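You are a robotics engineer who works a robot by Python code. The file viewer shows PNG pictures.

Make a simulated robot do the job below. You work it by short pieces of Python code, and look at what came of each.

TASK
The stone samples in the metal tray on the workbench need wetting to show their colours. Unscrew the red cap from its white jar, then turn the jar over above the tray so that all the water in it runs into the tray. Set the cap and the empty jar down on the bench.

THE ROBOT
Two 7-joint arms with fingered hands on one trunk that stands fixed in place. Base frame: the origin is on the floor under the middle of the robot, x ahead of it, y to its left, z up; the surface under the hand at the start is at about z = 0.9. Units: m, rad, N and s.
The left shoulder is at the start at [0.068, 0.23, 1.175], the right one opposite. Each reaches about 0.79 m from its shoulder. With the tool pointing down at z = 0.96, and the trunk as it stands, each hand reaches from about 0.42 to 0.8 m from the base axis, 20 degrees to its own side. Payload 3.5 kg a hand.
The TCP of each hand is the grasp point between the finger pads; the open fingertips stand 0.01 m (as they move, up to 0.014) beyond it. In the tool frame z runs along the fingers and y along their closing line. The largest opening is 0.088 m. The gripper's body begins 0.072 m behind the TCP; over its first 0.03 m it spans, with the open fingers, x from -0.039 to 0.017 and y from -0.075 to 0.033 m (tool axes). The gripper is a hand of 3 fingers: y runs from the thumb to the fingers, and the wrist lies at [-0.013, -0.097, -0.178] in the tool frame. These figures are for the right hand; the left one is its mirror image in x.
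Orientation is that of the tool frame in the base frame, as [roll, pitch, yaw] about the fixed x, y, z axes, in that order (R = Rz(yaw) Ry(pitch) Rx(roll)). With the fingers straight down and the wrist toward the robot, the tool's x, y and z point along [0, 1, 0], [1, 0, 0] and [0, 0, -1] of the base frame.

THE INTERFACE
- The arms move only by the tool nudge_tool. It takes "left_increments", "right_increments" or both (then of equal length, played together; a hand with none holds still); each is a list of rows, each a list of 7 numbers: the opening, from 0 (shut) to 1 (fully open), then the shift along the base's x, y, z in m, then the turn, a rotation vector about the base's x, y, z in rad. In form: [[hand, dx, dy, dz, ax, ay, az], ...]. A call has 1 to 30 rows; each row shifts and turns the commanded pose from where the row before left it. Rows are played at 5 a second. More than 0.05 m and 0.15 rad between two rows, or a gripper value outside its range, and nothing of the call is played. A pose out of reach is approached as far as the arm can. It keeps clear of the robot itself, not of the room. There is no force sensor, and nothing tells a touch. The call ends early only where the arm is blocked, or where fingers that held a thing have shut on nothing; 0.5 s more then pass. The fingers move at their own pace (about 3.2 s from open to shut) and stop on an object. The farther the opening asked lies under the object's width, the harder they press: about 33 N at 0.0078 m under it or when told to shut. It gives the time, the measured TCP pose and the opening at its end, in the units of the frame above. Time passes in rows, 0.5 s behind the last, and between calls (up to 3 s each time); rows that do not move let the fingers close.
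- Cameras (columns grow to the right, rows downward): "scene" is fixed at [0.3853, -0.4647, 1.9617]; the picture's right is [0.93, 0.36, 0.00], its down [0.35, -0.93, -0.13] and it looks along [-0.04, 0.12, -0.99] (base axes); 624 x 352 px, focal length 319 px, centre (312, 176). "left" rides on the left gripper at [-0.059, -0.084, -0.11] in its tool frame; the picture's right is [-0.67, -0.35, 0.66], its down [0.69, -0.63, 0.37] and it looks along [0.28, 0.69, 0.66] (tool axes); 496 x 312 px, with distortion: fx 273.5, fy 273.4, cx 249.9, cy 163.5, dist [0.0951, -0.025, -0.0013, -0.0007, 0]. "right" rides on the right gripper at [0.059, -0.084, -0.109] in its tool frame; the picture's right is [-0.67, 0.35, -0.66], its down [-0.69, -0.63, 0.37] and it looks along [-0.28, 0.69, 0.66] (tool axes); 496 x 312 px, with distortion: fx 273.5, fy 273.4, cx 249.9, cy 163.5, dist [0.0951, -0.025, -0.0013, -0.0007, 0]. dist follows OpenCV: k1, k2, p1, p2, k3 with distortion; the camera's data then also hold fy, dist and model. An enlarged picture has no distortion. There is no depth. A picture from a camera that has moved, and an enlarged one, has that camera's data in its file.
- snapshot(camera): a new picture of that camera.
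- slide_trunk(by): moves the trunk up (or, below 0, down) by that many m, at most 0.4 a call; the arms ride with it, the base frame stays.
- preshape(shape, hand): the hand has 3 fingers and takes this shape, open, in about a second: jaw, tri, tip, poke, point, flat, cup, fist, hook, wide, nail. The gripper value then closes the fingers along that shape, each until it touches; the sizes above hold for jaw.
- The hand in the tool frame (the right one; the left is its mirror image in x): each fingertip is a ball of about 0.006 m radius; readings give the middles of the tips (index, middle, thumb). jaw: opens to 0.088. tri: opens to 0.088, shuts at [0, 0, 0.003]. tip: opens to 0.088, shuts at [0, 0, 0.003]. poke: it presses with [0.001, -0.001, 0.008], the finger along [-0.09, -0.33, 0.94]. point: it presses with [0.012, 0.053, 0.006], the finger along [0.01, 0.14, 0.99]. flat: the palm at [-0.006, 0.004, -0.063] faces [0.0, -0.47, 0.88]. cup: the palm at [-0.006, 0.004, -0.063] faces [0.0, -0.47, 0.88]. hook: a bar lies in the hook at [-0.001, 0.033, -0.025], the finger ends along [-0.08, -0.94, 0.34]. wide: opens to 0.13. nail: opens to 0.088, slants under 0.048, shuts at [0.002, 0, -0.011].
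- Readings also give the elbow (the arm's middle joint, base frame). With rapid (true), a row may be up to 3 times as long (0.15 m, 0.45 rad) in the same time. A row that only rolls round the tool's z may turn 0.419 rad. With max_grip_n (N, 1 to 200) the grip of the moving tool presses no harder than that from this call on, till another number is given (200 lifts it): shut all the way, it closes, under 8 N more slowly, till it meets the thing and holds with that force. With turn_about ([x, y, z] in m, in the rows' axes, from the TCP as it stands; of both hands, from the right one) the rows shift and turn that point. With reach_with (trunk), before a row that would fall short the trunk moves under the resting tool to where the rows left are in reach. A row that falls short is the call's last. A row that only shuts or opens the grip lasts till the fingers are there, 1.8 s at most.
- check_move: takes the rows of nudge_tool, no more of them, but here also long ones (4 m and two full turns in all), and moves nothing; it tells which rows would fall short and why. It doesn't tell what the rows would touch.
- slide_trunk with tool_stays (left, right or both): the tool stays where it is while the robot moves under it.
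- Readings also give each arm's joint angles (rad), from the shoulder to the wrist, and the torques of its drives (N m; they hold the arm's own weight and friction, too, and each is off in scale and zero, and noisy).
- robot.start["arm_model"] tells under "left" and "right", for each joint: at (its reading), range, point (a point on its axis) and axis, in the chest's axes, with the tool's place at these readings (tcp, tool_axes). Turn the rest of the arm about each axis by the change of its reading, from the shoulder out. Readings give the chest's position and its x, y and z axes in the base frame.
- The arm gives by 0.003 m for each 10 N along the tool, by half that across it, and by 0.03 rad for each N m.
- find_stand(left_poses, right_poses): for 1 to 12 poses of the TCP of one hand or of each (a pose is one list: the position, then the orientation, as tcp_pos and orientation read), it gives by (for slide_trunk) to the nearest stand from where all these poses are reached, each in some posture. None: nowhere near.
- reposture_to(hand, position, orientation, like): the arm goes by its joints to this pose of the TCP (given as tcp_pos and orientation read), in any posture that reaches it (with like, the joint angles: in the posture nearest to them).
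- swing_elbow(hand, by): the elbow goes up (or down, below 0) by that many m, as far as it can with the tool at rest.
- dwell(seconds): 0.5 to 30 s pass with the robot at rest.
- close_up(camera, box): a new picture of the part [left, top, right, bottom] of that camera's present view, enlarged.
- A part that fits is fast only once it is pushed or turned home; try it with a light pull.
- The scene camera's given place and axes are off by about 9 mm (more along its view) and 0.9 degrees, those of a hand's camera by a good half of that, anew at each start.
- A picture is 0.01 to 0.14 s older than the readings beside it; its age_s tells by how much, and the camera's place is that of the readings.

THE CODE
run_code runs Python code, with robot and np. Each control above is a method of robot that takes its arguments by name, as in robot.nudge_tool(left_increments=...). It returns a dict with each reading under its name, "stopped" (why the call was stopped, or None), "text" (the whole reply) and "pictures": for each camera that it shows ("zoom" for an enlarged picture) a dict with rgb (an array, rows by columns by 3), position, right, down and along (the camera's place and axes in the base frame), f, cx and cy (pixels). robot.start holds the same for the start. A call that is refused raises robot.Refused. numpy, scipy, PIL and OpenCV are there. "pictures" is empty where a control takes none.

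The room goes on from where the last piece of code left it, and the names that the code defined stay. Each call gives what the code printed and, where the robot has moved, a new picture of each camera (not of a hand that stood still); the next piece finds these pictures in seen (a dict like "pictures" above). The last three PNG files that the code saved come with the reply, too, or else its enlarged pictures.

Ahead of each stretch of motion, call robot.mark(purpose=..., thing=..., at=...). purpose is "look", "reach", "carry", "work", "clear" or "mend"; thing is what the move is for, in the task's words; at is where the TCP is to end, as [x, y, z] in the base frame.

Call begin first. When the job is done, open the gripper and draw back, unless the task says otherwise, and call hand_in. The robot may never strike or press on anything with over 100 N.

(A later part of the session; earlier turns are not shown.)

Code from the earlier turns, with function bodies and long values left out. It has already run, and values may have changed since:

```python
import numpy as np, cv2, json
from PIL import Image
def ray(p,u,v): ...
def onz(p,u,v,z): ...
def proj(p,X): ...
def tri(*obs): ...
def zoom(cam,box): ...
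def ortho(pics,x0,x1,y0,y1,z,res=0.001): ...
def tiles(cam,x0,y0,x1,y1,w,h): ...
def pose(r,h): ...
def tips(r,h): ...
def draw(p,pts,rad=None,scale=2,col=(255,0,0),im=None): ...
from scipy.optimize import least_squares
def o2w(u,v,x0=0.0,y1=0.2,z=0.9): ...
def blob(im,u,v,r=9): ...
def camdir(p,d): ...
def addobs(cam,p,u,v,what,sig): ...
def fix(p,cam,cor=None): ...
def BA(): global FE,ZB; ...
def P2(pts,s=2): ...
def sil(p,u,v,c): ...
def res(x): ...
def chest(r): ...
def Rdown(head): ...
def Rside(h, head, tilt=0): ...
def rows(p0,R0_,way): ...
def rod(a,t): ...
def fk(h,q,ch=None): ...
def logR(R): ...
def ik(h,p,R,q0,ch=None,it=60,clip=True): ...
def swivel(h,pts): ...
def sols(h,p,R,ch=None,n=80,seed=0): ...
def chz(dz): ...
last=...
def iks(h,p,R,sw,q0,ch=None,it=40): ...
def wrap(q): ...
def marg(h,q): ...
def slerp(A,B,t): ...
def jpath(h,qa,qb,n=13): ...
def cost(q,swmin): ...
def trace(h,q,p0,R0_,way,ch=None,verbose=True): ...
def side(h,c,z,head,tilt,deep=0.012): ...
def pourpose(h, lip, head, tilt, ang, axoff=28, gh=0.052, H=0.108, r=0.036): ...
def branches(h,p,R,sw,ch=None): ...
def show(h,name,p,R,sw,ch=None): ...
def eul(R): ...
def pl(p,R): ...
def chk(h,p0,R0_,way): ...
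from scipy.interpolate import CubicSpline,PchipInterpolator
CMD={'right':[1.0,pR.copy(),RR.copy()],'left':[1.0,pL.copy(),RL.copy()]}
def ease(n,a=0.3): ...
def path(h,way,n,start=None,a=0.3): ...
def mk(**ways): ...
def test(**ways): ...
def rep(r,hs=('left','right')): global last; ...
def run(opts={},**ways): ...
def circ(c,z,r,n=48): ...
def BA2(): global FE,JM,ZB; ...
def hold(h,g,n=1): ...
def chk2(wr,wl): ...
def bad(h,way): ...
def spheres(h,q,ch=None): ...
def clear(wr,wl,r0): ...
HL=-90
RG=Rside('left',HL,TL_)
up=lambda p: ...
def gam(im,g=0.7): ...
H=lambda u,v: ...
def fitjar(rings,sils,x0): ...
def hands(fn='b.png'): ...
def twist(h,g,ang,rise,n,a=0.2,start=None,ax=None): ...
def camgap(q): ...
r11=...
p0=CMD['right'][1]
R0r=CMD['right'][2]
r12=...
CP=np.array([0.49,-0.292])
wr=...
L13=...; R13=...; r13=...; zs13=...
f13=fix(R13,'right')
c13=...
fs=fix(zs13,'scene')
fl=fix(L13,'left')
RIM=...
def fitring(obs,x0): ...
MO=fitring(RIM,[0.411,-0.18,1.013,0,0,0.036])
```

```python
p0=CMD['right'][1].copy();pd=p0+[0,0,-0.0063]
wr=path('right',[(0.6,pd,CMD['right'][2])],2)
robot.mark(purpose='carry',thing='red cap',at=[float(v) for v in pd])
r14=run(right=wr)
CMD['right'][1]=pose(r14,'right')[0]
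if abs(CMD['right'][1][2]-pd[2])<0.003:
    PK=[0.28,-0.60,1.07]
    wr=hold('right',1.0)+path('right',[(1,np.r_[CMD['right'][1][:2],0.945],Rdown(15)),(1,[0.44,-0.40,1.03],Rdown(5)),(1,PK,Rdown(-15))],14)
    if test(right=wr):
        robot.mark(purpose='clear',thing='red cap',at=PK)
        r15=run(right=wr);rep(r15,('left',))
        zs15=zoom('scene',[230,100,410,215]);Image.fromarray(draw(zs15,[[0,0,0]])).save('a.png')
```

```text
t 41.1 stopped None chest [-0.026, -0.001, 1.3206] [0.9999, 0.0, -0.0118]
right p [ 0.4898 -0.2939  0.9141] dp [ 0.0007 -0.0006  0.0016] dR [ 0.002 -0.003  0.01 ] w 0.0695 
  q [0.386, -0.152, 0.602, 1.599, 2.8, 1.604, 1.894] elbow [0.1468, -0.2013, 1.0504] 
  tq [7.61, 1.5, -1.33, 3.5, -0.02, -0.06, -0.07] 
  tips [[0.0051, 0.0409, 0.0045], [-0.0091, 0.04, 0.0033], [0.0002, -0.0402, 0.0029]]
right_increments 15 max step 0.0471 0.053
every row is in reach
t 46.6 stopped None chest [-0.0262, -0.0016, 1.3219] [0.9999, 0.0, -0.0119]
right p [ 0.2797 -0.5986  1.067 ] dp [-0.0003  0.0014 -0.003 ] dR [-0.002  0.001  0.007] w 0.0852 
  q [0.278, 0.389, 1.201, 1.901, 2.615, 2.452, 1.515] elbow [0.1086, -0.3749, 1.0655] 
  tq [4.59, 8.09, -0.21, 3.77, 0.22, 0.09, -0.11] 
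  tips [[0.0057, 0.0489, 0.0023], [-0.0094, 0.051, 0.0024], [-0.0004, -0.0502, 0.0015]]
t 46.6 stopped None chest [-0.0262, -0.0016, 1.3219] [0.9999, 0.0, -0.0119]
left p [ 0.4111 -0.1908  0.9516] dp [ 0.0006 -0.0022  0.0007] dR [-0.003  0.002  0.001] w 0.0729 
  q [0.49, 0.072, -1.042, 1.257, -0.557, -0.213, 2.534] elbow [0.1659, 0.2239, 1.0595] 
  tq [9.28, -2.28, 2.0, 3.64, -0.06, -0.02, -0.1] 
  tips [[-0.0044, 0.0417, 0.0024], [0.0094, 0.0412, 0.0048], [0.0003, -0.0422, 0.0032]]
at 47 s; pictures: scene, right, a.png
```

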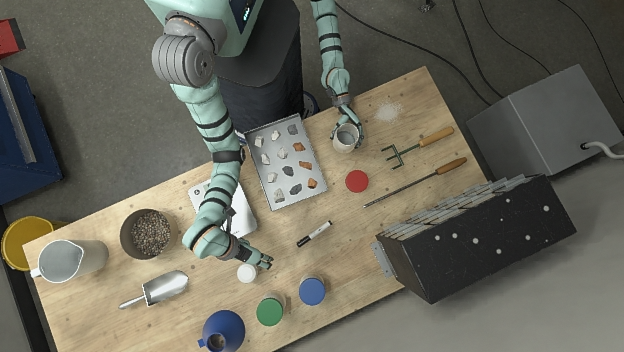

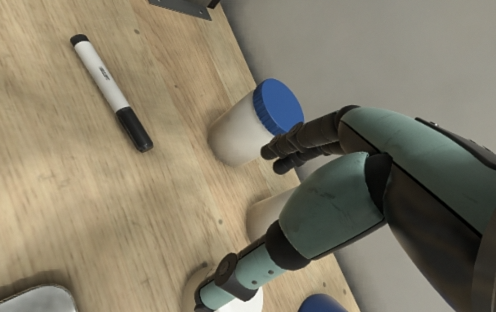

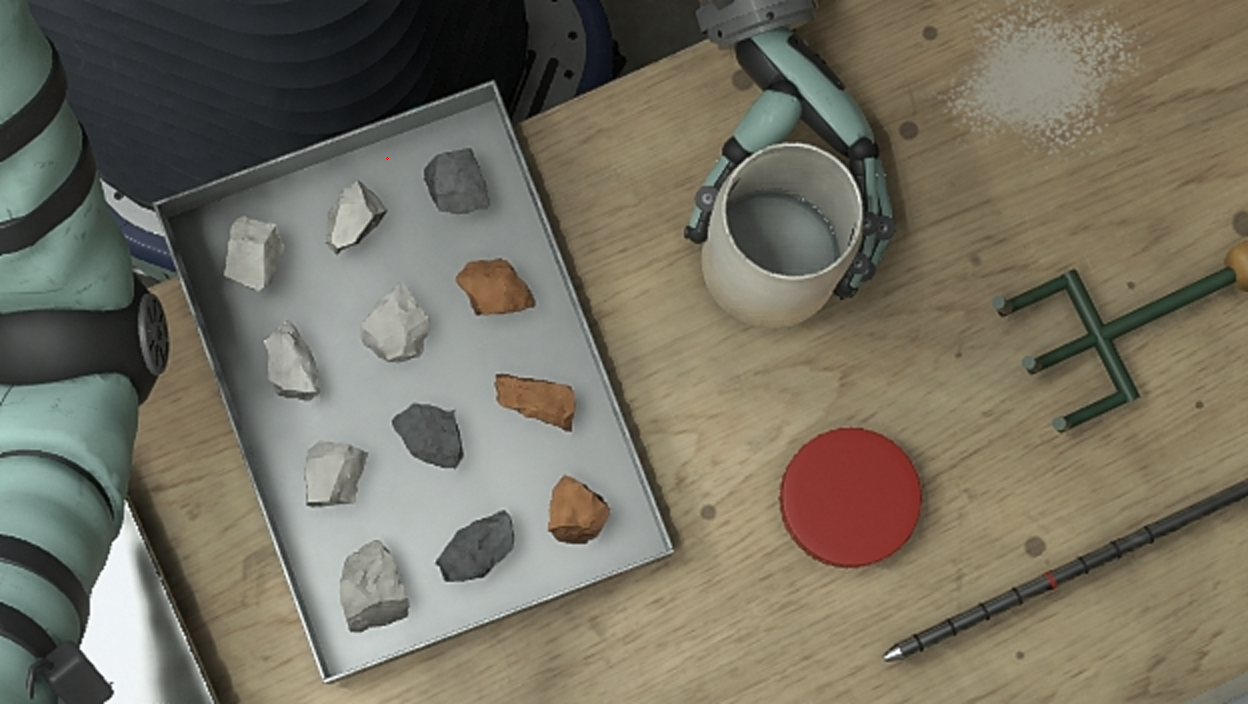

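```python
CH=chest(r15)
for h in('left','right'): CMD[h][1]=pose(r15,h)[0]
f15=fix(zs15,'scene');TRAY=np.array([onz(f15,u,v,0.933) for u,v in P2([(495,81),(154,204),(327,682),(674,551)])]);print(TRAY,TRAY.mean(0))
PG=CMD['left'][1].copy();MC=np.array([0.4125,-0.1805,1.0124]);HJ=0.110
def jarpose(lip,dhead,ang,axoff=22):
    Z=rod([0,0,1.],np.radians(dhead));t=np.radians(HL+dhead+axoff);ax=np.array([np.cos(t),np.sin(t),0]);d=-np.array([-ax[1],ax[0],0])
    Q=rod(np.cross([0,0,1.],d),np.radians(ang))
    return np.array(lip)+Q@(-d*0.035+Z@(PG-MC)),Q@Z@RG
def jarpts(p,R):
    P=np.vstack([circ(MC,MC[2],0.036,24),circ(MC,MC[2]-HJ,0.039,24)]);return p+(P-PG)@RG@R.T
def low(w,q0=None):
    qs=trace('left',np.array(last['left_joint angles']) if q0 is None else q0,CMD['left'][1],CMD['left'][2],w,verbose=False)
    A,ra=spheres('right',last['right_joint angles'])
    for (g,p,R),q in zip(w,qs):
        B,rb=spheres('left',q);J=jarpts(p,R);k=(B[:,2]-rb).argmin();lip=J[:24][J[:24,2].argmin()]
        print('tilt',round(np.degrees(np.arccos(np.clip((R@RG.T)[2,2],-1,1)))),'lip',lip.round(3),'jar low',J[:,2].min().round(3),'hand low',(B[k,2]-rb[k]).round(3),k,B[k,:2].round(2),'gapR',(np.linalg.norm(A[:,None]-np.vstack([J,B])[None],axis=2)-ra[:,None]).min().round(2),q.round(2))
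LIP=[0.275,-0.305];DH=-3
wA=path('left',[(0.42,PG+[-0.003,-0.005,0.045],RG),(0.42,*jarpose([0.325,-0.25,1.068],DH/2,20)),(0.42,*jarpose(LIP+[1.03],DH,52))],14)
angs=52+(168-52)*np.linspace(0,1,13)[1:]
lz=lambda a_:float(PchipInterpolator([52,80,100,130,168],[1.03,0.992,0.985,0.992,1.008])(a_))
wB=[(0.42,*jarpose(LIP+[lz(a_)],DH,a_)) for a_ in angs]
low(wA+wB);test(left=wA);print(bad('left',wA+wB))
```

```text
[[ 0.2363 -0.1454  0.933 ]
 [ 0.0856 -0.2754  0.933 ]
 [ 0.2678 -0.4855  0.933 ]
 [ 0.4171 -0.3565  0.933 ]] [ 0.2517 -0.3157  0.933 ]
tilt 0 lip [ 0.448 -0.181  1.02 ] jar low 0.91 hand low 0.942 1 [ 0.46 -0.19] gapR 0.29 [ 0.51  0.09 -1.07  1.29 -0.52 -0.25  2.54]
tilt 0 lip [ 0.448 -0.182  1.04 ] jar low 0.93 hand low 0.962 1 [ 0.46 -0.19] gapR 0.28 [ 0.55  0.13 -1.11  1.37 -0.41 -0.34  2.56]
tilt 1 lip [ 0.374 -0.195  1.058] jar low 0.948 hand low 0.982 1 [ 0.46 -0.19] gapR 0.27 [ 0.59  0.15 -1.14  1.44 -0.34 -0.42  2.56]
tilt 6 lip [ 0.362 -0.206  1.065] jar low 0.956 hand low 0.995 2 [ 0.35 -0.2 ] gapR 0.26 [ 0.59  0.13 -1.15  1.46 -0.39 -0.47  2.53]
tilt 11 lip [ 0.346 -0.222  1.07 ] jar low 0.961 hand low 0.999 2 [ 0.34 -0.22] gapR 0.24 [ 0.58  0.1  -1.16  1.47 -0.45 -0.51  2.5 ]
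tilt 17 lip [ 0.331 -0.238  1.07 ] jar low 0.964 hand low 0.999 2 [ 0.33 -0.23] gapR 0.22 [ 0.57  0.05 -1.17  1.46 -0.54 -0.54  2.48]
tilt 22 lip [ 0.319 -0.251  1.066] jar low 0.963 hand low 0.996 2 [ 0.32 -0.24] gapR 0.2 [ 0.56  0.02 -1.19  1.44 -0.64 -0.55  2.46]
tilt 28 lip [ 0.308 -0.262  1.061] jar low 0.962 hand low 0.992 2 [ 0.32 -0.25] gapR 0.19 [ 0.55 -0.02 -1.2   1.41 -0.75 -0.55  2.46]
tilt 33 lip [ 0.298 -0.272  1.055] jar low 0.961 hand low 0.987 2 [ 0.31 -0.26] gapR 0.17 [ 0.54 -0.05 -1.21  1.37 -0.87 -0.56  2.48]
tilt 38 lip [ 0.289 -0.282  1.049] jar low 0.961 hand low 0.983 2 [ 0.31 -0.27] gapR 0.16 [ 0.54 -0.07 -1.23  1.33 -0.98 -0.57  2.5 ]
tilt 44 lip [ 0.282 -0.29   1.042] jar low 0.96 hand low 0.979 2 [ 0.31 -0.27] gapR 0.15 [ 0.55 -0.1  -1.26  1.3  -1.08 -0.59  2.52]
tilt 48 lip [ 0.277 -0.296  1.036] jar low 0.96 hand low 0.975 2 [ 0.31 -0.28] gapR 0.15 [ 0.56 -0.12 -1.28  1.26 -1.16 -0.61  2.55]
tilt 51 lip [ 0.274 -0.3    1.031] jar low 0.959 hand low 0.973 2 [ 0.31 -0.28] gapR 0.14 [ 0.57 -0.13 -1.3   1.24 -1.2  -0.63  2.57]
tilt 52 lip [ 0.273 -0.301  1.029] jar low 0.959 hand low 0.972 2 [ 0.31 -0.28] gapR 0.14 [ 0.57 -0.13 -1.3   1.23 -1.22 -0.63  2.57]
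tilt 62 lip [ 0.273 -0.301  1.012] jar low 0.957 hand low 0.959 12 [ 0.23 -0.12] gapR 0.15 [ 0.6  -0.14 -1.35  1.16 -1.35 -0.7   2.63]
tilt 71 lip [ 0.273 -0.301  0.999] jar low 0.961 hand low 0.949 12 [ 0.23 -0.12] gapR 0.15 [ 0.63 -0.14 -1.4   1.12 -1.44 -0.76  2.64]
tilt 81 lip [ 0.273 -0.301  0.991] jar low 0.971 hand low 0.944 12 [ 0.23 -0.12] gapR 0.15 [ 0.66 -0.14 -1.44  1.09 -1.5  -0.81  2.59]
tilt 91 lip [ 0.274 -0.301  0.986] jar low 0.984 hand low 0.941 11 [ 0.21 -0.21] gapR 0.14 [ 0.68 -0.14 -1.47  1.09 -1.54 -0.84  2.51]
tilt 100 lip [ 0.274 -0.301  0.984] jar low 0.984 hand low 0.934 11 [ 0.21 -0.21] gapR 0.13 [ 0.7  -0.14 -1.49  1.1  -1.58 -0.86  2.41]
tilt 110 lip [ 0.274 -0.301  0.985] jar low 0.985 hand low 0.93 11 [ 0.21 -0.2 ] gapR 0.11 [ 0.73 -0.13 -1.51  1.12 -1.61 -0.87  2.29]
tilt 120 lip [ 0.274 -0.301  0.988] jar low 0.988 hand low 0.929 11 [ 0.22 -0.2 ] gapR 0.1 [ 0.75 -0.12 -1.54  1.15 -1.63 -0.86  2.15]
tilt 129 lip [ 0.274 -0.301  0.991] jar low 0.991 hand low 0.929 11 [ 0.23 -0.2 ] gapR 0.09 [ 0.78 -0.12 -1.56  1.18 -1.65 -0.85  2.01]
tilt 139 lip [ 0.274 -0.301  0.994] jar low 0.994 hand low 0.931 11 [ 0.23 -0.2 ] gapR 0.09 [ 0.81 -0.11 -1.58  1.2  -1.67 -0.82  1.87]
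tilt 149 lip [ 0.274 -0.301  0.998] jar low 0.998 hand low 0.934 11 [ 0.24 -0.2 ] gapR 0.08 [ 0.83 -0.11 -1.6   1.23 -1.69 -0.79  1.71]
tilt 158 lip [ 0.274 -0.301  1.003] jar low 1.003 hand low 0.939 11 [ 0.24 -0.19] gapR 0.08 [ 0.86 -0.11 -1.61  1.25 -1.7  -0.75  1.55]
tilt 168 lip [ 0.274 -0.301  1.008] jar low 1.008 hand low 0.946 11 [ 0.25 -0.19] gapR 0.06 [ 0.88 -0.11 -1.63  1.28 -1.71 -0.7   1.38]
left_increments 14 max step 0.0201 0.095
every row is in reach
([], '')
at 47 s; pictures: scene
```

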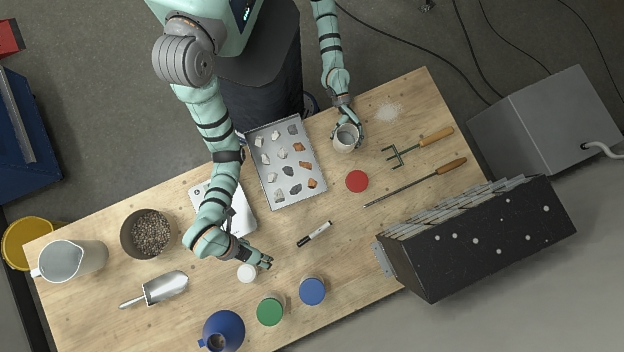

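```python
LIP=[0.282,-0.305];DH=-8;AO=38
lz=lambda a_:float(PchipInterpolator([52,80,100,130,168],[1.03,0.995,0.992,1.003,1.02])(a_))
wA=path('left',[(0.42,PG+[-0.003,-0.005,0.045],RG),(0.42,*jarpose([0.33,-0.25,1.068],DH/2,20,AO)),(0.42,*jarpose(LIP+[1.03],DH,52,AO))],15)
wB=[(0.42,*jarpose(LIP+[lz(a_)],DH,a_,AO)) for a_ in angs]
low(wA+wB);test(left=wA);print(bad('left',wA+wB))
```

```text
tilt 0 lip [ 0.448 -0.181  1.019] jar low 0.909 hand low 0.941 1 [ 0.46 -0.19] gapR 0.29 [ 0.5   0.09 -1.07  1.29 -0.52 -0.25  2.54]
tilt 0 lip [ 0.448 -0.182  1.037] jar low 0.927 hand low 0.959 1 [ 0.46 -0.19] gapR 0.28 [ 0.55  0.13 -1.11  1.36 -0.43 -0.33  2.56]
tilt 0 lip [ 0.446 -0.185  1.056] jar low 0.946 hand low 0.979 1 [ 0.46 -0.19] gapR 0.27 [ 0.59  0.15 -1.14  1.43 -0.34 -0.41  2.57]
tilt 4 lip [ 0.37  -0.211  1.064] jar low 0.954 hand low 0.992 1 [ 0.45 -0.2 ] gapR 0.26 [ 0.62  0.16 -1.17  1.47 -0.32 -0.48  2.54]
tilt 9 lip [ 0.356 -0.222  1.068] jar low 0.959 hand low 0.999 2 [ 0.34 -0.21] gapR 0.25 [ 0.65  0.15 -1.2   1.5  -0.31 -0.55  2.5 ]
tilt 14 lip [ 0.341 -0.234  1.07 ] jar low 0.963 hand low 1.0 2 [ 0.33 -0.22] gapR 0.23 [ 0.67  0.14 -1.24  1.53 -0.31 -0.61  2.47]
tilt 19 lip [ 0.333 -0.253  1.068] jar low 0.963 hand low 0.999 2 [ 0.33 -0.22] gapR 0.21 [ 0.69  0.12 -1.27  1.53 -0.32 -0.67  2.43]
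tilt 25 lip [ 0.323 -0.263  1.064] jar low 0.963 hand low 0.996 2 [ 0.32 -0.23] gapR 0.2 [ 0.7   0.1  -1.29  1.53 -0.35 -0.7   2.4 ]
tilt 30 lip [ 0.313 -0.272  1.059] jar low 0.962 hand low 0.993 2 [ 0.32 -0.24] gapR 0.19 [ 0.71  0.07 -1.32  1.52 -0.38 -0.74  2.37]
tilt 35 lip [ 0.305 -0.281  1.054] jar low 0.961 hand low 0.989 2 [ 0.31 -0.24] gapR 0.17 [ 0.73  0.05 -1.35  1.5  -0.4  -0.78  2.33]
tilt 40 lip [ 0.297 -0.29   1.047] jar low 0.961 hand low 0.985 2 [ 0.31 -0.25] gapR 0.16 [ 0.74  0.02 -1.37  1.48 -0.43 -0.81  2.3 ]
tilt 45 lip [ 0.291 -0.298  1.041] jar low 0.961 hand low 0.982 2 [ 0.31 -0.26] gapR 0.16 [ 0.76 -0.   -1.4   1.46 -0.45 -0.83  2.27]
tilt 49 lip [ 0.287 -0.304  1.035] jar low 0.96 hand low 0.978 2 [ 0.31 -0.26] gapR 0.15 [ 0.77 -0.02 -1.42  1.44 -0.47 -0.85  2.25]
tilt 51 lip [ 0.285 -0.308  1.031] jar low 0.96 hand low 0.976 2 [ 0.31 -0.26] gapR 0.15 [ 0.78 -0.04 -1.43  1.42 -0.48 -0.86  2.23]
tilt 52 lip [ 0.284 -0.309  1.029] jar low 0.959 hand low 0.975 2 [ 0.31 -0.26] gapR 0.15 [ 0.78 -0.04 -1.44  1.41 -0.48 -0.87  2.23]
tilt 62 lip [ 0.284 -0.309  1.012] jar low 0.958 hand low 0.966 2 [ 0.31 -0.26] gapR 0.15 [ 0.8  -0.06 -1.48  1.38 -0.54 -0.92  2.18]
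tilt 71 lip [ 0.284 -0.309  1.   ] jar low 0.962 hand low 0.962 2 [ 0.32 -0.26] gapR 0.15 [ 0.82 -0.07 -1.52  1.36 -0.58 -0.98  2.11]
tilt 81 lip [ 0.284 -0.309  0.994] jar low 0.974 hand low 0.966 2 [ 0.32 -0.26] gapR 0.15 [ 0.85 -0.09 -1.56  1.36 -0.59 -1.04  2.02]
tilt 91 lip [ 0.284 -0.309  0.992] jar low 0.99 hand low 0.974 2 [ 0.32 -0.25] gapR 0.14 [ 0.88 -0.1  -1.59  1.36 -0.58 -1.11  1.92]
tilt 100 lip [ 0.284 -0.309  0.991] jar low 0.991 hand low 0.974 11 [ 0.19 -0.21] gapR 0.13 [ 0.9  -0.12 -1.63  1.37 -0.58 -1.17  1.81]
tilt 110 lip [ 0.284 -0.309  0.993] jar low 0.993 hand low 0.97 11 [ 0.19 -0.21] gapR 0.12 [ 0.94 -0.14 -1.66  1.37 -0.58 -1.22  1.69]
tilt 120 lip [ 0.285 -0.309  0.998] jar low 0.998 hand low 0.968 11 [ 0.19 -0.21] gapR 0.11 [ 0.97 -0.17 -1.69  1.37 -0.56 -1.27  1.57]
tilt 129 lip [ 0.285 -0.309  1.002] jar low 1.002 hand low 0.966 11 [ 0.19 -0.21] gapR 0.1 [ 1.01 -0.19 -1.73  1.37 -0.55 -1.31  1.46]
tilt 139 lip [ 0.285 -0.309  1.006] jar low 1.006 hand low 0.965 11 [ 0.19 -0.21] gapR 0.09 [ 1.04 -0.22 -1.76  1.36 -0.54 -1.35  1.34]
tilt 149 lip [ 0.285 -0.308  1.011] jar low 1.011 hand low 0.964 11 [ 0.19 -0.21] gapR 0.09 [ 1.08 -0.25 -1.8   1.35 -0.53 -1.38  1.23]
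tilt 158 lip [ 0.285 -0.308  1.015] jar low 1.015 hand low 0.964 11 [ 0.2  -0.21] gapR 0.08 [ 1.12 -0.28 -1.84  1.33 -0.52 -1.41  1.11]
tilt 168 lip [ 0.285 -0.308  1.02 ] jar low 1.02 hand low 0.965 11 [ 0.2  -0.21] gapR 0.07 [ 1.16 -0.32 -1.88  1.31 -0.5  -1.42  1.  ]
left_increments 15 max step 0.0199 0.09
every row is in reach
([26, 27], "(row 26: the arm would meet the robot's body; short by 0.005 m and 0.07 rad; the last pose")
at 47 s; pictures: scene
```

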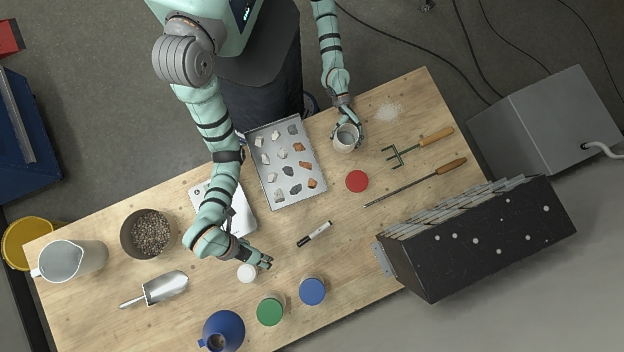

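```python
LIP=[0.273,-0.302]
dh=lambda a_:float(PchipInterpolator([52,100,168],[-8,-13,-28])(a_))
pp=lambda a_:(0.42,*jarpose(LIP+[lz(a_)],dh(a_),a_,AO))
wA=path('left',[(0.42,PG+[-0.003,-0.005,0.045],RG),(0.42,*jarpose([0.326,-0.25,1.068],-4,20,AO)),pp(52)],15)
wB=[pp(a_) for a_ in angs]
low(wA[::4]+wB);b_=bad('left',wA+wB);print(b_)
if test(left=wA) and not b_[0]:
    L15=robot.snapshot(camera='left')['pictures']['left']
    robot.mark(purpose='carry',thing='open white jar',at=[float(v) for v in wA[-1][1]])
    r16=run(left=wA)
    L16=robot.snapshot(camera='left')['pictures']['left'];Image.fromarray(np.vstack([up(L15),up(L16)])).save('b.png')
    zs16=zoom('scene',[210,95,390,215]);Image.fromarray(draw(fix(zs16,'scene'),jarpts(*pose(r16,'left')))).save('a.png')
```

```text
tilt 0 lip [ 0.448 -0.181  1.019] jar low 0.909 hand low 0.941 1 [ 0.46 -0.19] gapR 0.29 [ 0.5   0.09 -1.07  1.29 -0.52 -0.25  2.54]
tilt 9 lip [ 0.354 -0.222  1.068] jar low 0.959 hand low 0.999 2 [ 0.34 -0.21] gapR 0.25 [ 0.64  0.15 -1.2   1.51 -0.31 -0.55  2.49]
tilt 30 lip [ 0.308 -0.272  1.059] jar low 0.962 hand low 0.993 2 [ 0.31 -0.24] gapR 0.18 [ 0.69  0.07 -1.32  1.53 -0.38 -0.75  2.35]
tilt 49 lip [ 0.278 -0.301  1.035] jar low 0.96 hand low 0.978 2 [ 0.3  -0.26] gapR 0.14 [ 0.74 -0.02 -1.42  1.47 -0.47 -0.87  2.22]
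tilt 62 lip [ 0.275 -0.306  1.012] jar low 0.958 hand low 0.966 2 [ 0.3  -0.26] gapR 0.14 [ 0.78 -0.04 -1.48  1.42 -0.54 -0.92  2.16]
tilt 71 lip [ 0.275 -0.306  1.   ] jar low 0.962 hand low 0.962 2 [ 0.31 -0.26] gapR 0.15 [ 0.81 -0.06 -1.53  1.39 -0.59 -0.96  2.09]
tilt 81 lip [ 0.275 -0.306  0.994] jar low 0.974 hand low 0.966 2 [ 0.31 -0.25] gapR 0.15 [ 0.85 -0.07 -1.57  1.39 -0.6  -1.    2.01]
tilt 91 lip [ 0.275 -0.306  0.992] jar low 0.99 hand low 0.974 2 [ 0.32 -0.25] gapR 0.14 [ 0.89 -0.08 -1.61  1.39 -0.61 -1.04  1.92]
tilt 100 lip [ 0.275 -0.306  0.991] jar low 0.991 hand low 0.974 11 [ 0.19 -0.2 ] gapR 0.12 [ 0.93 -0.09 -1.65  1.4  -0.63 -1.08  1.83]
tilt 110 lip [ 0.275 -0.306  0.993] jar low 0.993 hand low 0.97 11 [ 0.19 -0.2 ] gapR 0.11 [ 0.98 -0.1  -1.69  1.41 -0.63 -1.12  1.73]
tilt 120 lip [ 0.275 -0.306  0.998] jar low 0.998 hand low 0.968 11 [ 0.19 -0.2 ] gapR 0.1 [ 1.03 -0.11 -1.72  1.42 -0.64 -1.14  1.63]
tilt 129 lip [ 0.275 -0.306  1.002] jar low 1.002 hand low 0.966 11 [ 0.2 -0.2] gapR 0.09 [ 1.09 -0.12 -1.77  1.43 -0.65 -1.16  1.54]
tilt 139 lip [ 0.275 -0.306  1.006] jar low 1.006 hand low 0.965 11 [ 0.2  -0.19] gapR 0.08 [ 1.14 -0.13 -1.81  1.43 -0.68 -1.18  1.46]
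tilt 149 lip [ 0.275 -0.306  1.011] jar low 1.011 hand low 0.964 11 [ 0.21 -0.19] gapR 0.08 [ 1.2  -0.15 -1.86  1.43 -0.71 -1.19  1.39]
tilt 158 lip [ 0.275 -0.306  1.015] jar low 1.015 hand low 0.964 11 [ 0.22 -0.18] gapR 0.07 [ 1.25 -0.16 -1.91  1.43 -0.74 -1.2   1.32]
tilt 168 lip [ 0.274 -0.306  1.02 ] jar low 1.02 hand low 0.965 11 [ 0.23 -0.18] gapR 0.07 [ 1.3  -0.18 -1.96  1.42 -0.78 -1.21  1.26]
([], '')
left_increments 15 max step 0.0199 0.09
every row is in reach
t 50.6 stopped None chest [-0.0255, -0.0036, 1.3217] [0.9999, 0.0, -0.012]
left p [ 0.3334 -0.2739  1.0136] dp [ 0.0006  0.0019 -0.0007] dR [-0.003 -0.001 -0.001] w 0.0729 
  q [0.813, -0.026, -1.477, 1.452, -0.454, -0.927, 2.274] elbow [0.2299, 0.1732, 1.1115] 
  tq [9.37, -3.64, 4.4, 3.68, -0.54, -0.09, 0.01] 
  tips [[-0.005, 0.0413, 0.0028], [0.0094, 0.0412, 0.0048], [0.0003, -0.0422, 0.0032]]
at 51 s; pictures: scene, left, b.png, a.png
```

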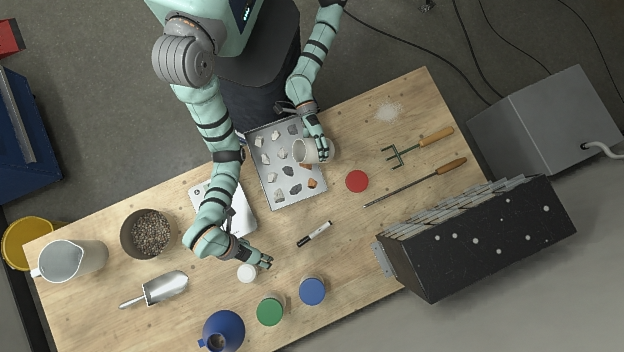

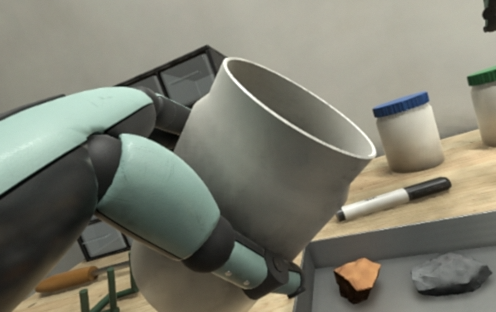

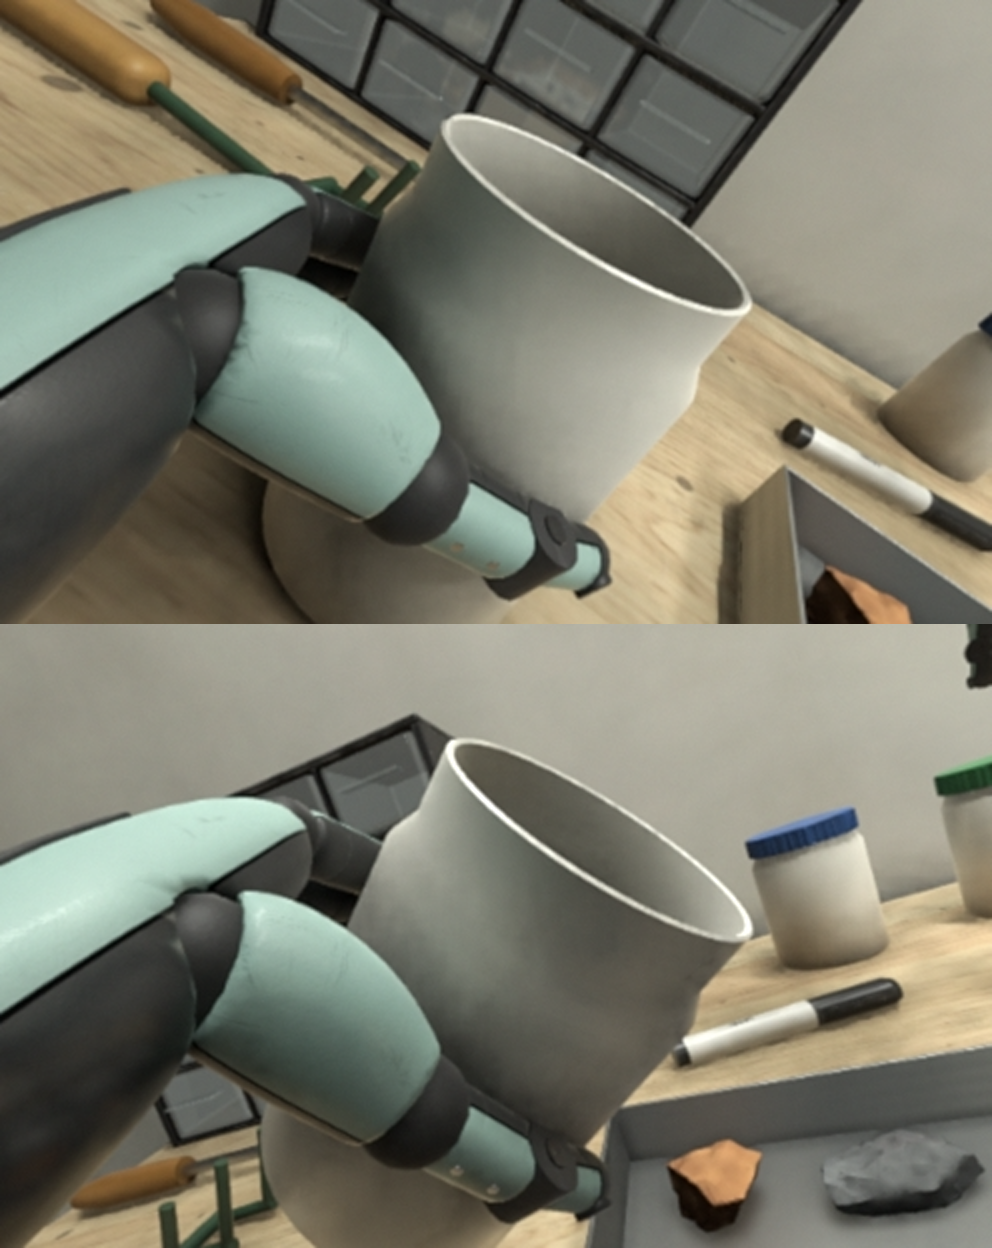

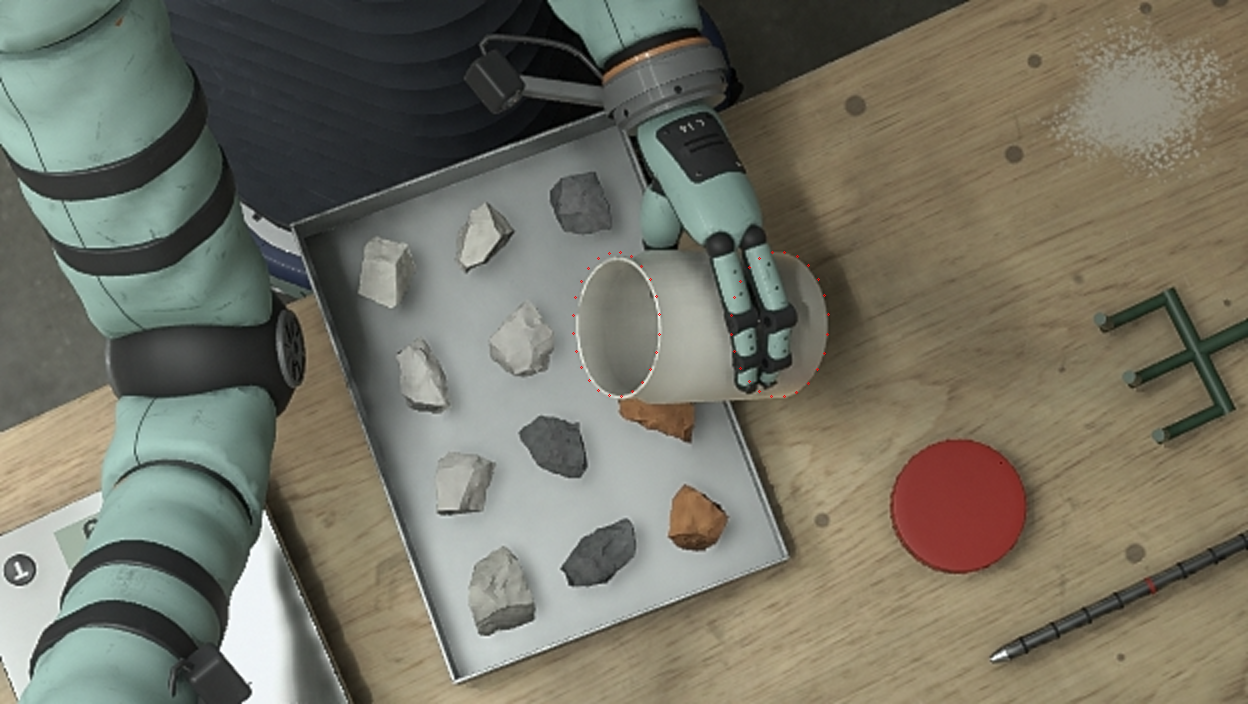

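```python
fa=PchipInterpolator([0,1,4,19,22,27,30],[52,55,70,104,122,159,168])
wB=[pp(float(fa(t))) for t in range(1,31)]
if test(left=wB):
    robot.mark(purpose='work',thing='white jar: pour its water into the metal tray',at=[float(v) for v in wB[-1][1]])
    r17=run(left=wB)
    r17=robot.dwell(seconds=1.5);rep(r17,('left',))
    L17=robot.snapshot(camera='left')['pictures']['left'];Image.fromarray(gam(up(L17),0.8)).save('b.png')
    zs17=zoom('scene',[210,95,390,215]);Image.fromarray(draw(zs17,[[0,0,0]])).save('a.png')
```

```text
left_increments 30 max step 0.0117 0.151
every row is in reach
t 57.1 stopped None chest [-0.0256, -0.0036, 1.3214] [0.9999, 0.0, -0.012]
left p [ 0.2614 -0.3102  1.0837] dp [ 0.0012  0.0014 -0.0015] dR [ 0.002  0.002 -0.003] w 0.0729 
  q [0.908, -0.086, -1.641, 1.445, -1.243, -0.728, 0.925] elbow [0.2376, 0.1525, 1.1265] 
  tq [8.55, -4.56, 4.62, 2.94, -0.31, -0.49, 0.02] 
  tips [[-0.005, 0.0413, 0.0028], [0.0094, 0.0412, 0.0048], [0.0003, -0.0422, 0.0032]]
t 58.6 stopped None chest [-0.0257, -0.0037, 1.3213] [0.9999, 0.0, -0.0119]
left p [ 0.2614 -0.3103  1.0837] dp [ 0.0012  0.0013 -0.0015] dR [ 0.002  0.002 -0.001] w 0.0729 
  q [0.908, -0.087, -1.641, 1.443, -1.243, -0.728, 0.925] elbow [0.2376, 0.1525, 1.1265] 
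  tq [8.55, -3.93, 4.6, 3.01, -0.27, -0.46, -0.01] 
  tips [[-0.005, 0.0413, 0.0028], [0.0094, 0.0412, 0.0048], [0.0003, -0.0422, 0.0032]]
at 59 s; pictures: scene, left, b.png, a.png
```

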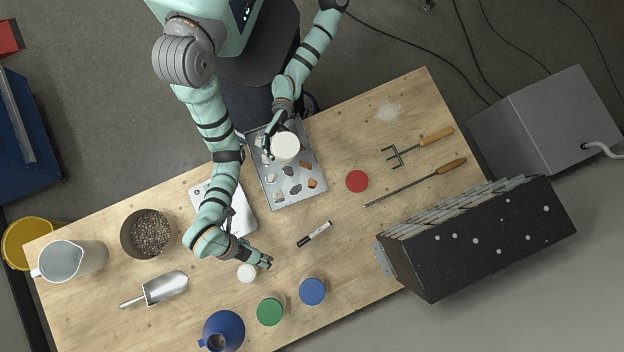

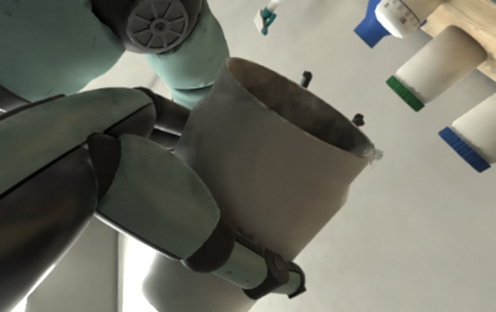

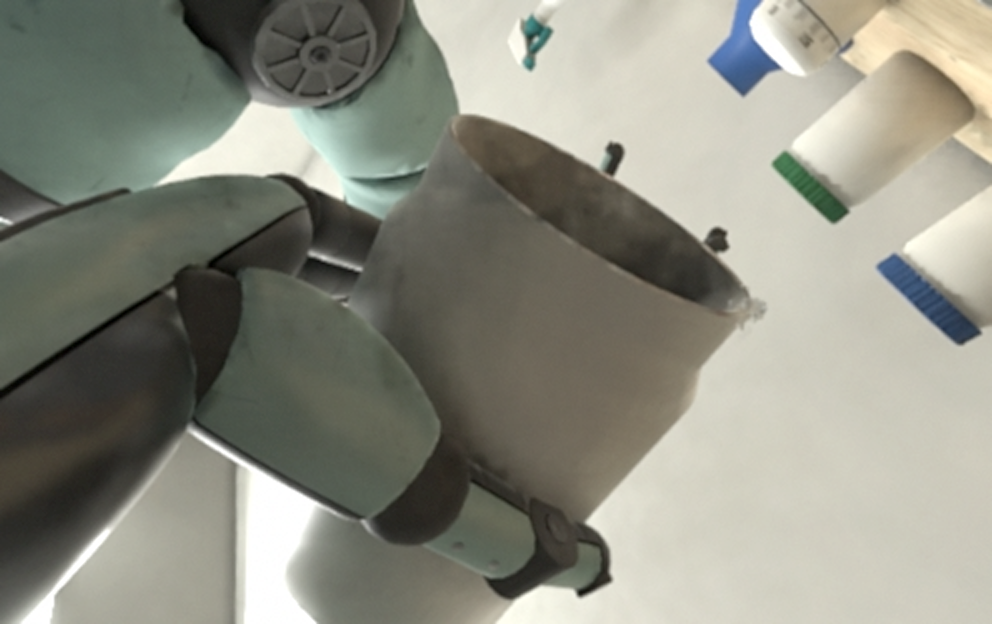

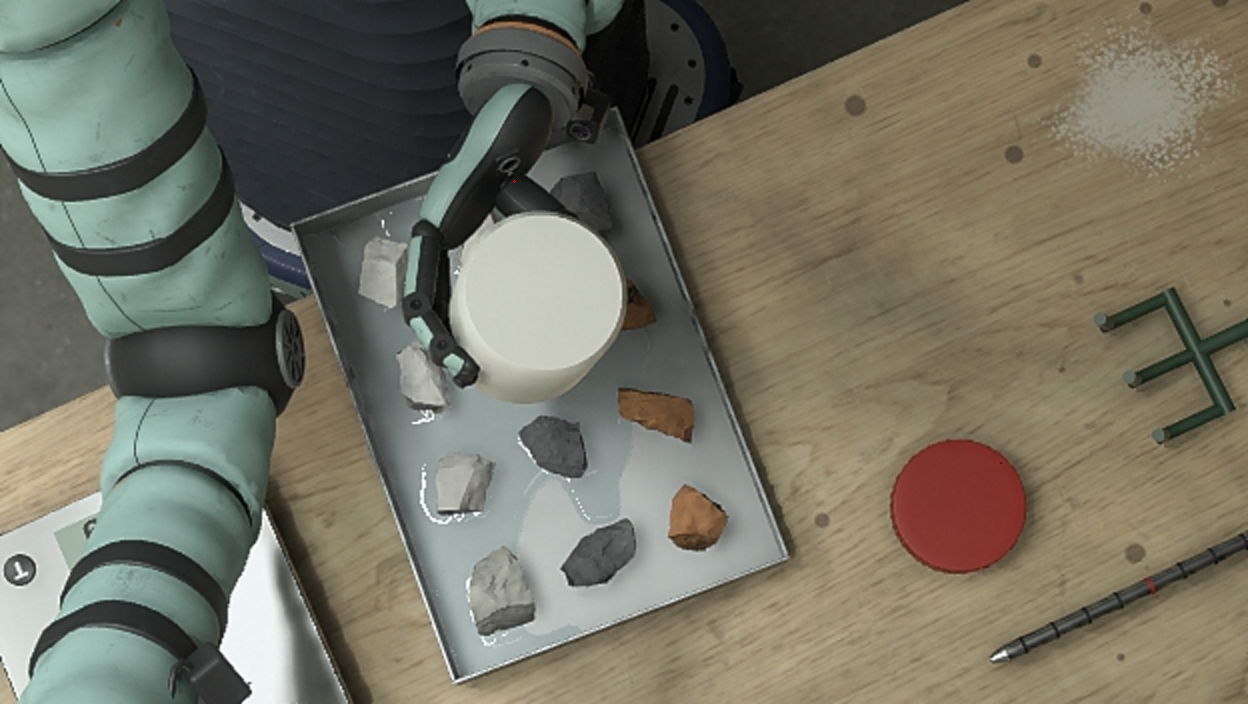

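```python
d1=zoom('left',[325,115,425,178])
r18=robot.dwell(seconds=2.0)
d2=zoom('left',[325,115,425,178])
Image.fromarray(np.vstack([up(d1),up(d2)])).save('b.png')
zs18=zoom('scene',[210,95,390,215]);Image.fromarray(draw(zs18,[[0,0,0]])).save('a.png');print(r18['clock'])
```

```text
60.6
at 61 s; pictures: scene, b.png, a.png
```

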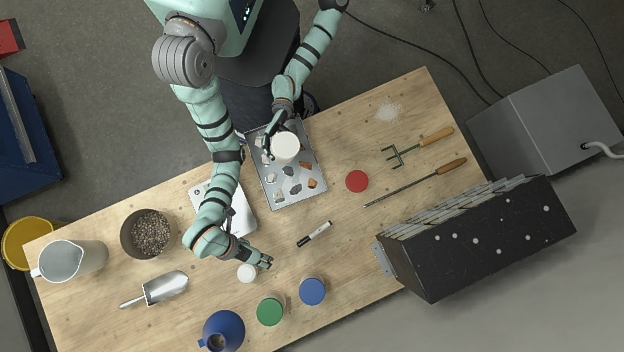

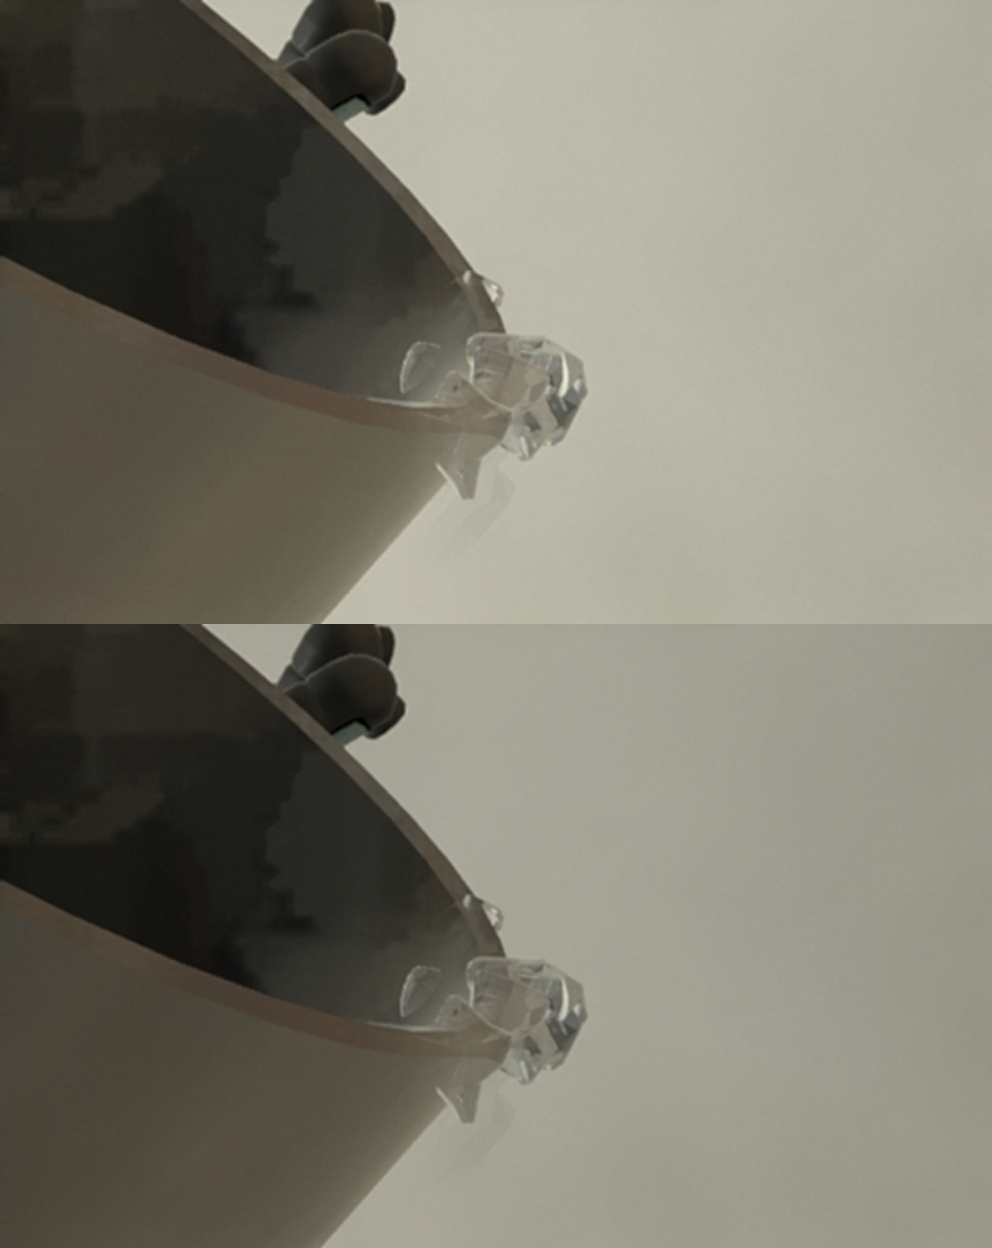

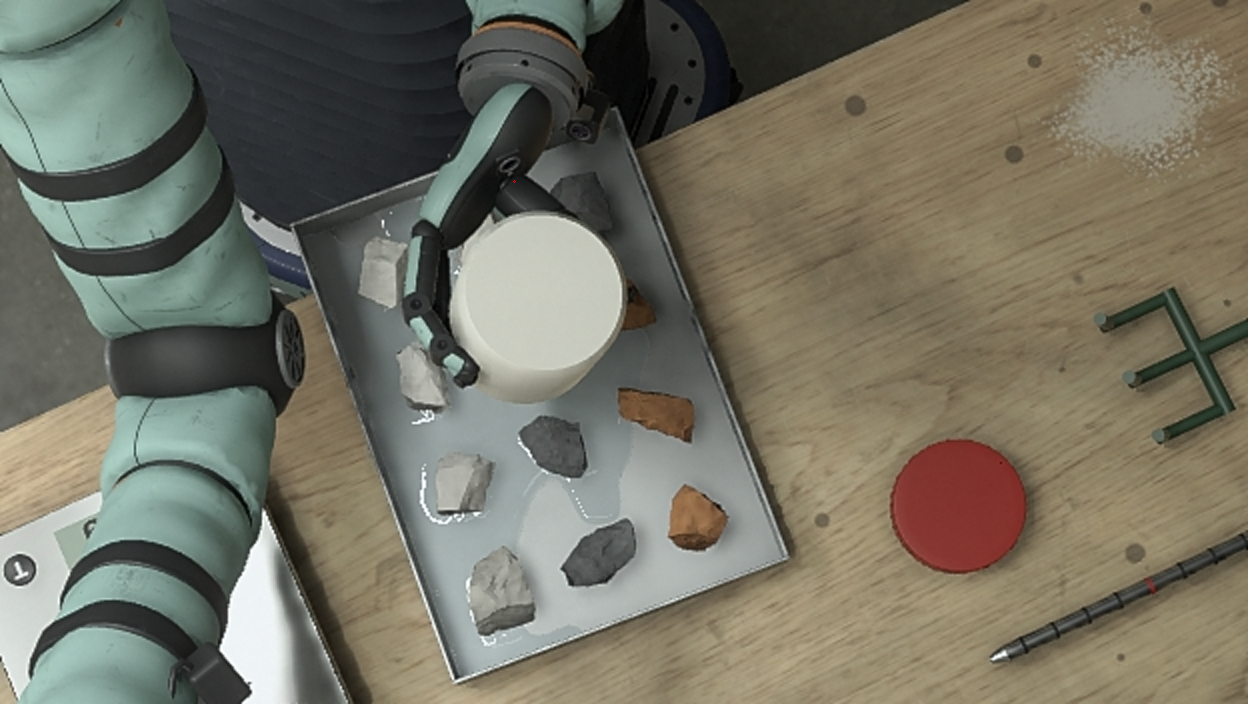

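```python
def pb(a_,z_): return (0.42,*jarpose(LIP+[z_],dh(a_),a_,AO))
way=[pb(150,1.017),pb(130,1.014),pb(110,1.014),pb(90,1.017),(0.42,*jarpose([0.283,-0.291,1.035],-8,60,AO)),(0.42,*jarpose([0.325,-0.25,1.06],-4,28,AO)),(0.42,PG+[-0.008,-0.008,0.035],RG),(0.42,PG+[0,0,0.006],RG)]
wC=path('left',way,30,a=0.18)
low(wC[::2]+[wC[-1]])
if test(left=wC):
    robot.mark(purpose='carry',thing='empty white jar',at=[float(v) for v in PG])
    r19=run(left=wC)
    L19=robot.snapshot(camera='left')['pictures']['left'];Image.fromarray(np.vstack([up(L15),up(L19)])).save('b.png')
    zs19=zoom('scene',[300,110,404,169]);Image.fromarray(draw(zs19,[[0,0,0]])).save('a.png');print(PG)
```

```text
tilt 167 lip [ 0.275 -0.306  1.02 ] jar low 1.02 hand low 0.965 11 [ 0.23 -0.18] gapR 0.07 [ 0.9  -0.08 -1.64  1.43 -1.26 -0.73  0.96]
tilt 160 lip [ 0.273 -0.297  1.018] jar low 1.018 hand low 0.966 11 [ 0.22 -0.18] gapR 0.07 [ 0.86 -0.09 -1.6   1.44 -1.21 -0.73  0.98]
tilt 148 lip [ 0.275 -0.306  1.016] jar low 1.016 hand low 0.97 11 [ 0.21 -0.19] gapR 0.08 [ 0.8  -0.09 -1.53  1.46 -1.11 -0.72  1.01]
tilt 135 lip [ 0.275 -0.306  1.014] jar low 1.014 hand low 0.975 11 [ 0.2  -0.19] gapR 0.09 [ 0.72 -0.1  -1.47  1.46 -1.03 -0.72  1.07]
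tilt 122 lip [ 0.275 -0.306  1.013] jar low 1.013 hand low 0.982 11 [ 0.19 -0.2 ] gapR 0.1 [ 0.66 -0.1  -1.4   1.47 -0.96 -0.71  1.15]
tilt 109 lip [ 0.275 -0.306  1.013] jar low 1.013 hand low 0.991 11 [ 0.19 -0.2 ] gapR 0.12 [ 0.59 -0.11 -1.33  1.47 -0.88 -0.7   1.22]
tilt 95 lip [ 0.275 -0.306  1.015] jar low 1.015 hand low 1.0 11 [ 0.19 -0.2 ] gapR 0.13 [ 0.53 -0.12 -1.27  1.47 -0.82 -0.67  1.31]
tilt 82 lip [ 0.276 -0.305  1.02 ] jar low 1.002 hand low 0.992 2 [ 0.32 -0.25] gapR 0.14 [ 0.47 -0.12 -1.21  1.47 -0.74 -0.64  1.38]
tilt 69 lip [ 0.28  -0.3    1.028] jar low 0.985 hand low 0.987 2 [ 0.31 -0.25] gapR 0.15 [ 0.43 -0.12 -1.15  1.48 -0.64 -0.61  1.44]
tilt 55 lip [ 0.289 -0.291  1.038] jar low 0.973 hand low 0.986 2 [ 0.31 -0.24] gapR 0.16 [ 0.4  -0.11 -1.09  1.5  -0.5  -0.59  1.5 ]
tilt 42 lip [ 0.305 -0.274  1.05 ] jar low 0.966 hand low 0.989 2 [ 0.32 -0.23] gapR 0.18 [ 0.38 -0.07 -1.03  1.53 -0.35 -0.56  1.56]
tilt 28 lip [ 0.326 -0.255  1.059] jar low 0.961 hand low 0.993 2 [ 0.33 -0.22] gapR 0.21 [ 0.38 -0.03 -0.98  1.54 -0.18 -0.53  1.63]
tilt 15 lip [ 0.344 -0.229  1.062] jar low 0.955 hand low 0.992 2 [ 0.34 -0.21] gapR 0.23 [ 0.37 -0.01 -0.93  1.5  -0.06 -0.46  1.7 ]
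tilt 3 lip [ 0.367 -0.212  1.052] jar low 0.942 hand low 0.978 1 [ 0.45 -0.2 ] gapR 0.26 [ 0.38  0.01 -0.9   1.43  0.04 -0.35  1.77]
tilt 0 lip [ 0.447 -0.182  1.025] jar low 0.915 hand low 0.947 1 [ 0.46 -0.19] gapR 0.28 [ 0.39  0.01 -0.9   1.31  0.04 -0.22  1.77]
tilt 0 lip [ 0.448 -0.18   1.018] jar low 0.908 hand low 0.941 1 [ 0.46 -0.19] gapR 0.29 [ 0.39  0.01 -0.9   1.28  0.03 -0.19  1.77]
left_increments 30 max step 0.0183 0.118
every row is in reach
t 67.0 stopped None chest [-0.0256, -0.0031, 1.3215] [0.9999, 0.0, -0.0119]
left p [ 0.4116 -0.1887  0.9566] dp [ 0.0005  0.0021 -0.001 ] dR [-0.003 -0.006 -0.001] w 0.0729 
  q [0.489, 0.08, -1.037, 1.285, -0.48, -0.229, 2.461] elbow [0.169, 0.2269, 1.0579] 
  tq [9.15, -3.9, 2.78, 4.35, -0.09, 0.36, -0.01] 
  tips [[-0.005, 0.0413, 0.0028], [0.0094, 0.0412, 0.0048], [0.0003, -0.0422, 0.0032]]
[ 0.4111 -0.1908  0.9516]
at 67 s; pictures: scene, left, b.png, a.png
```

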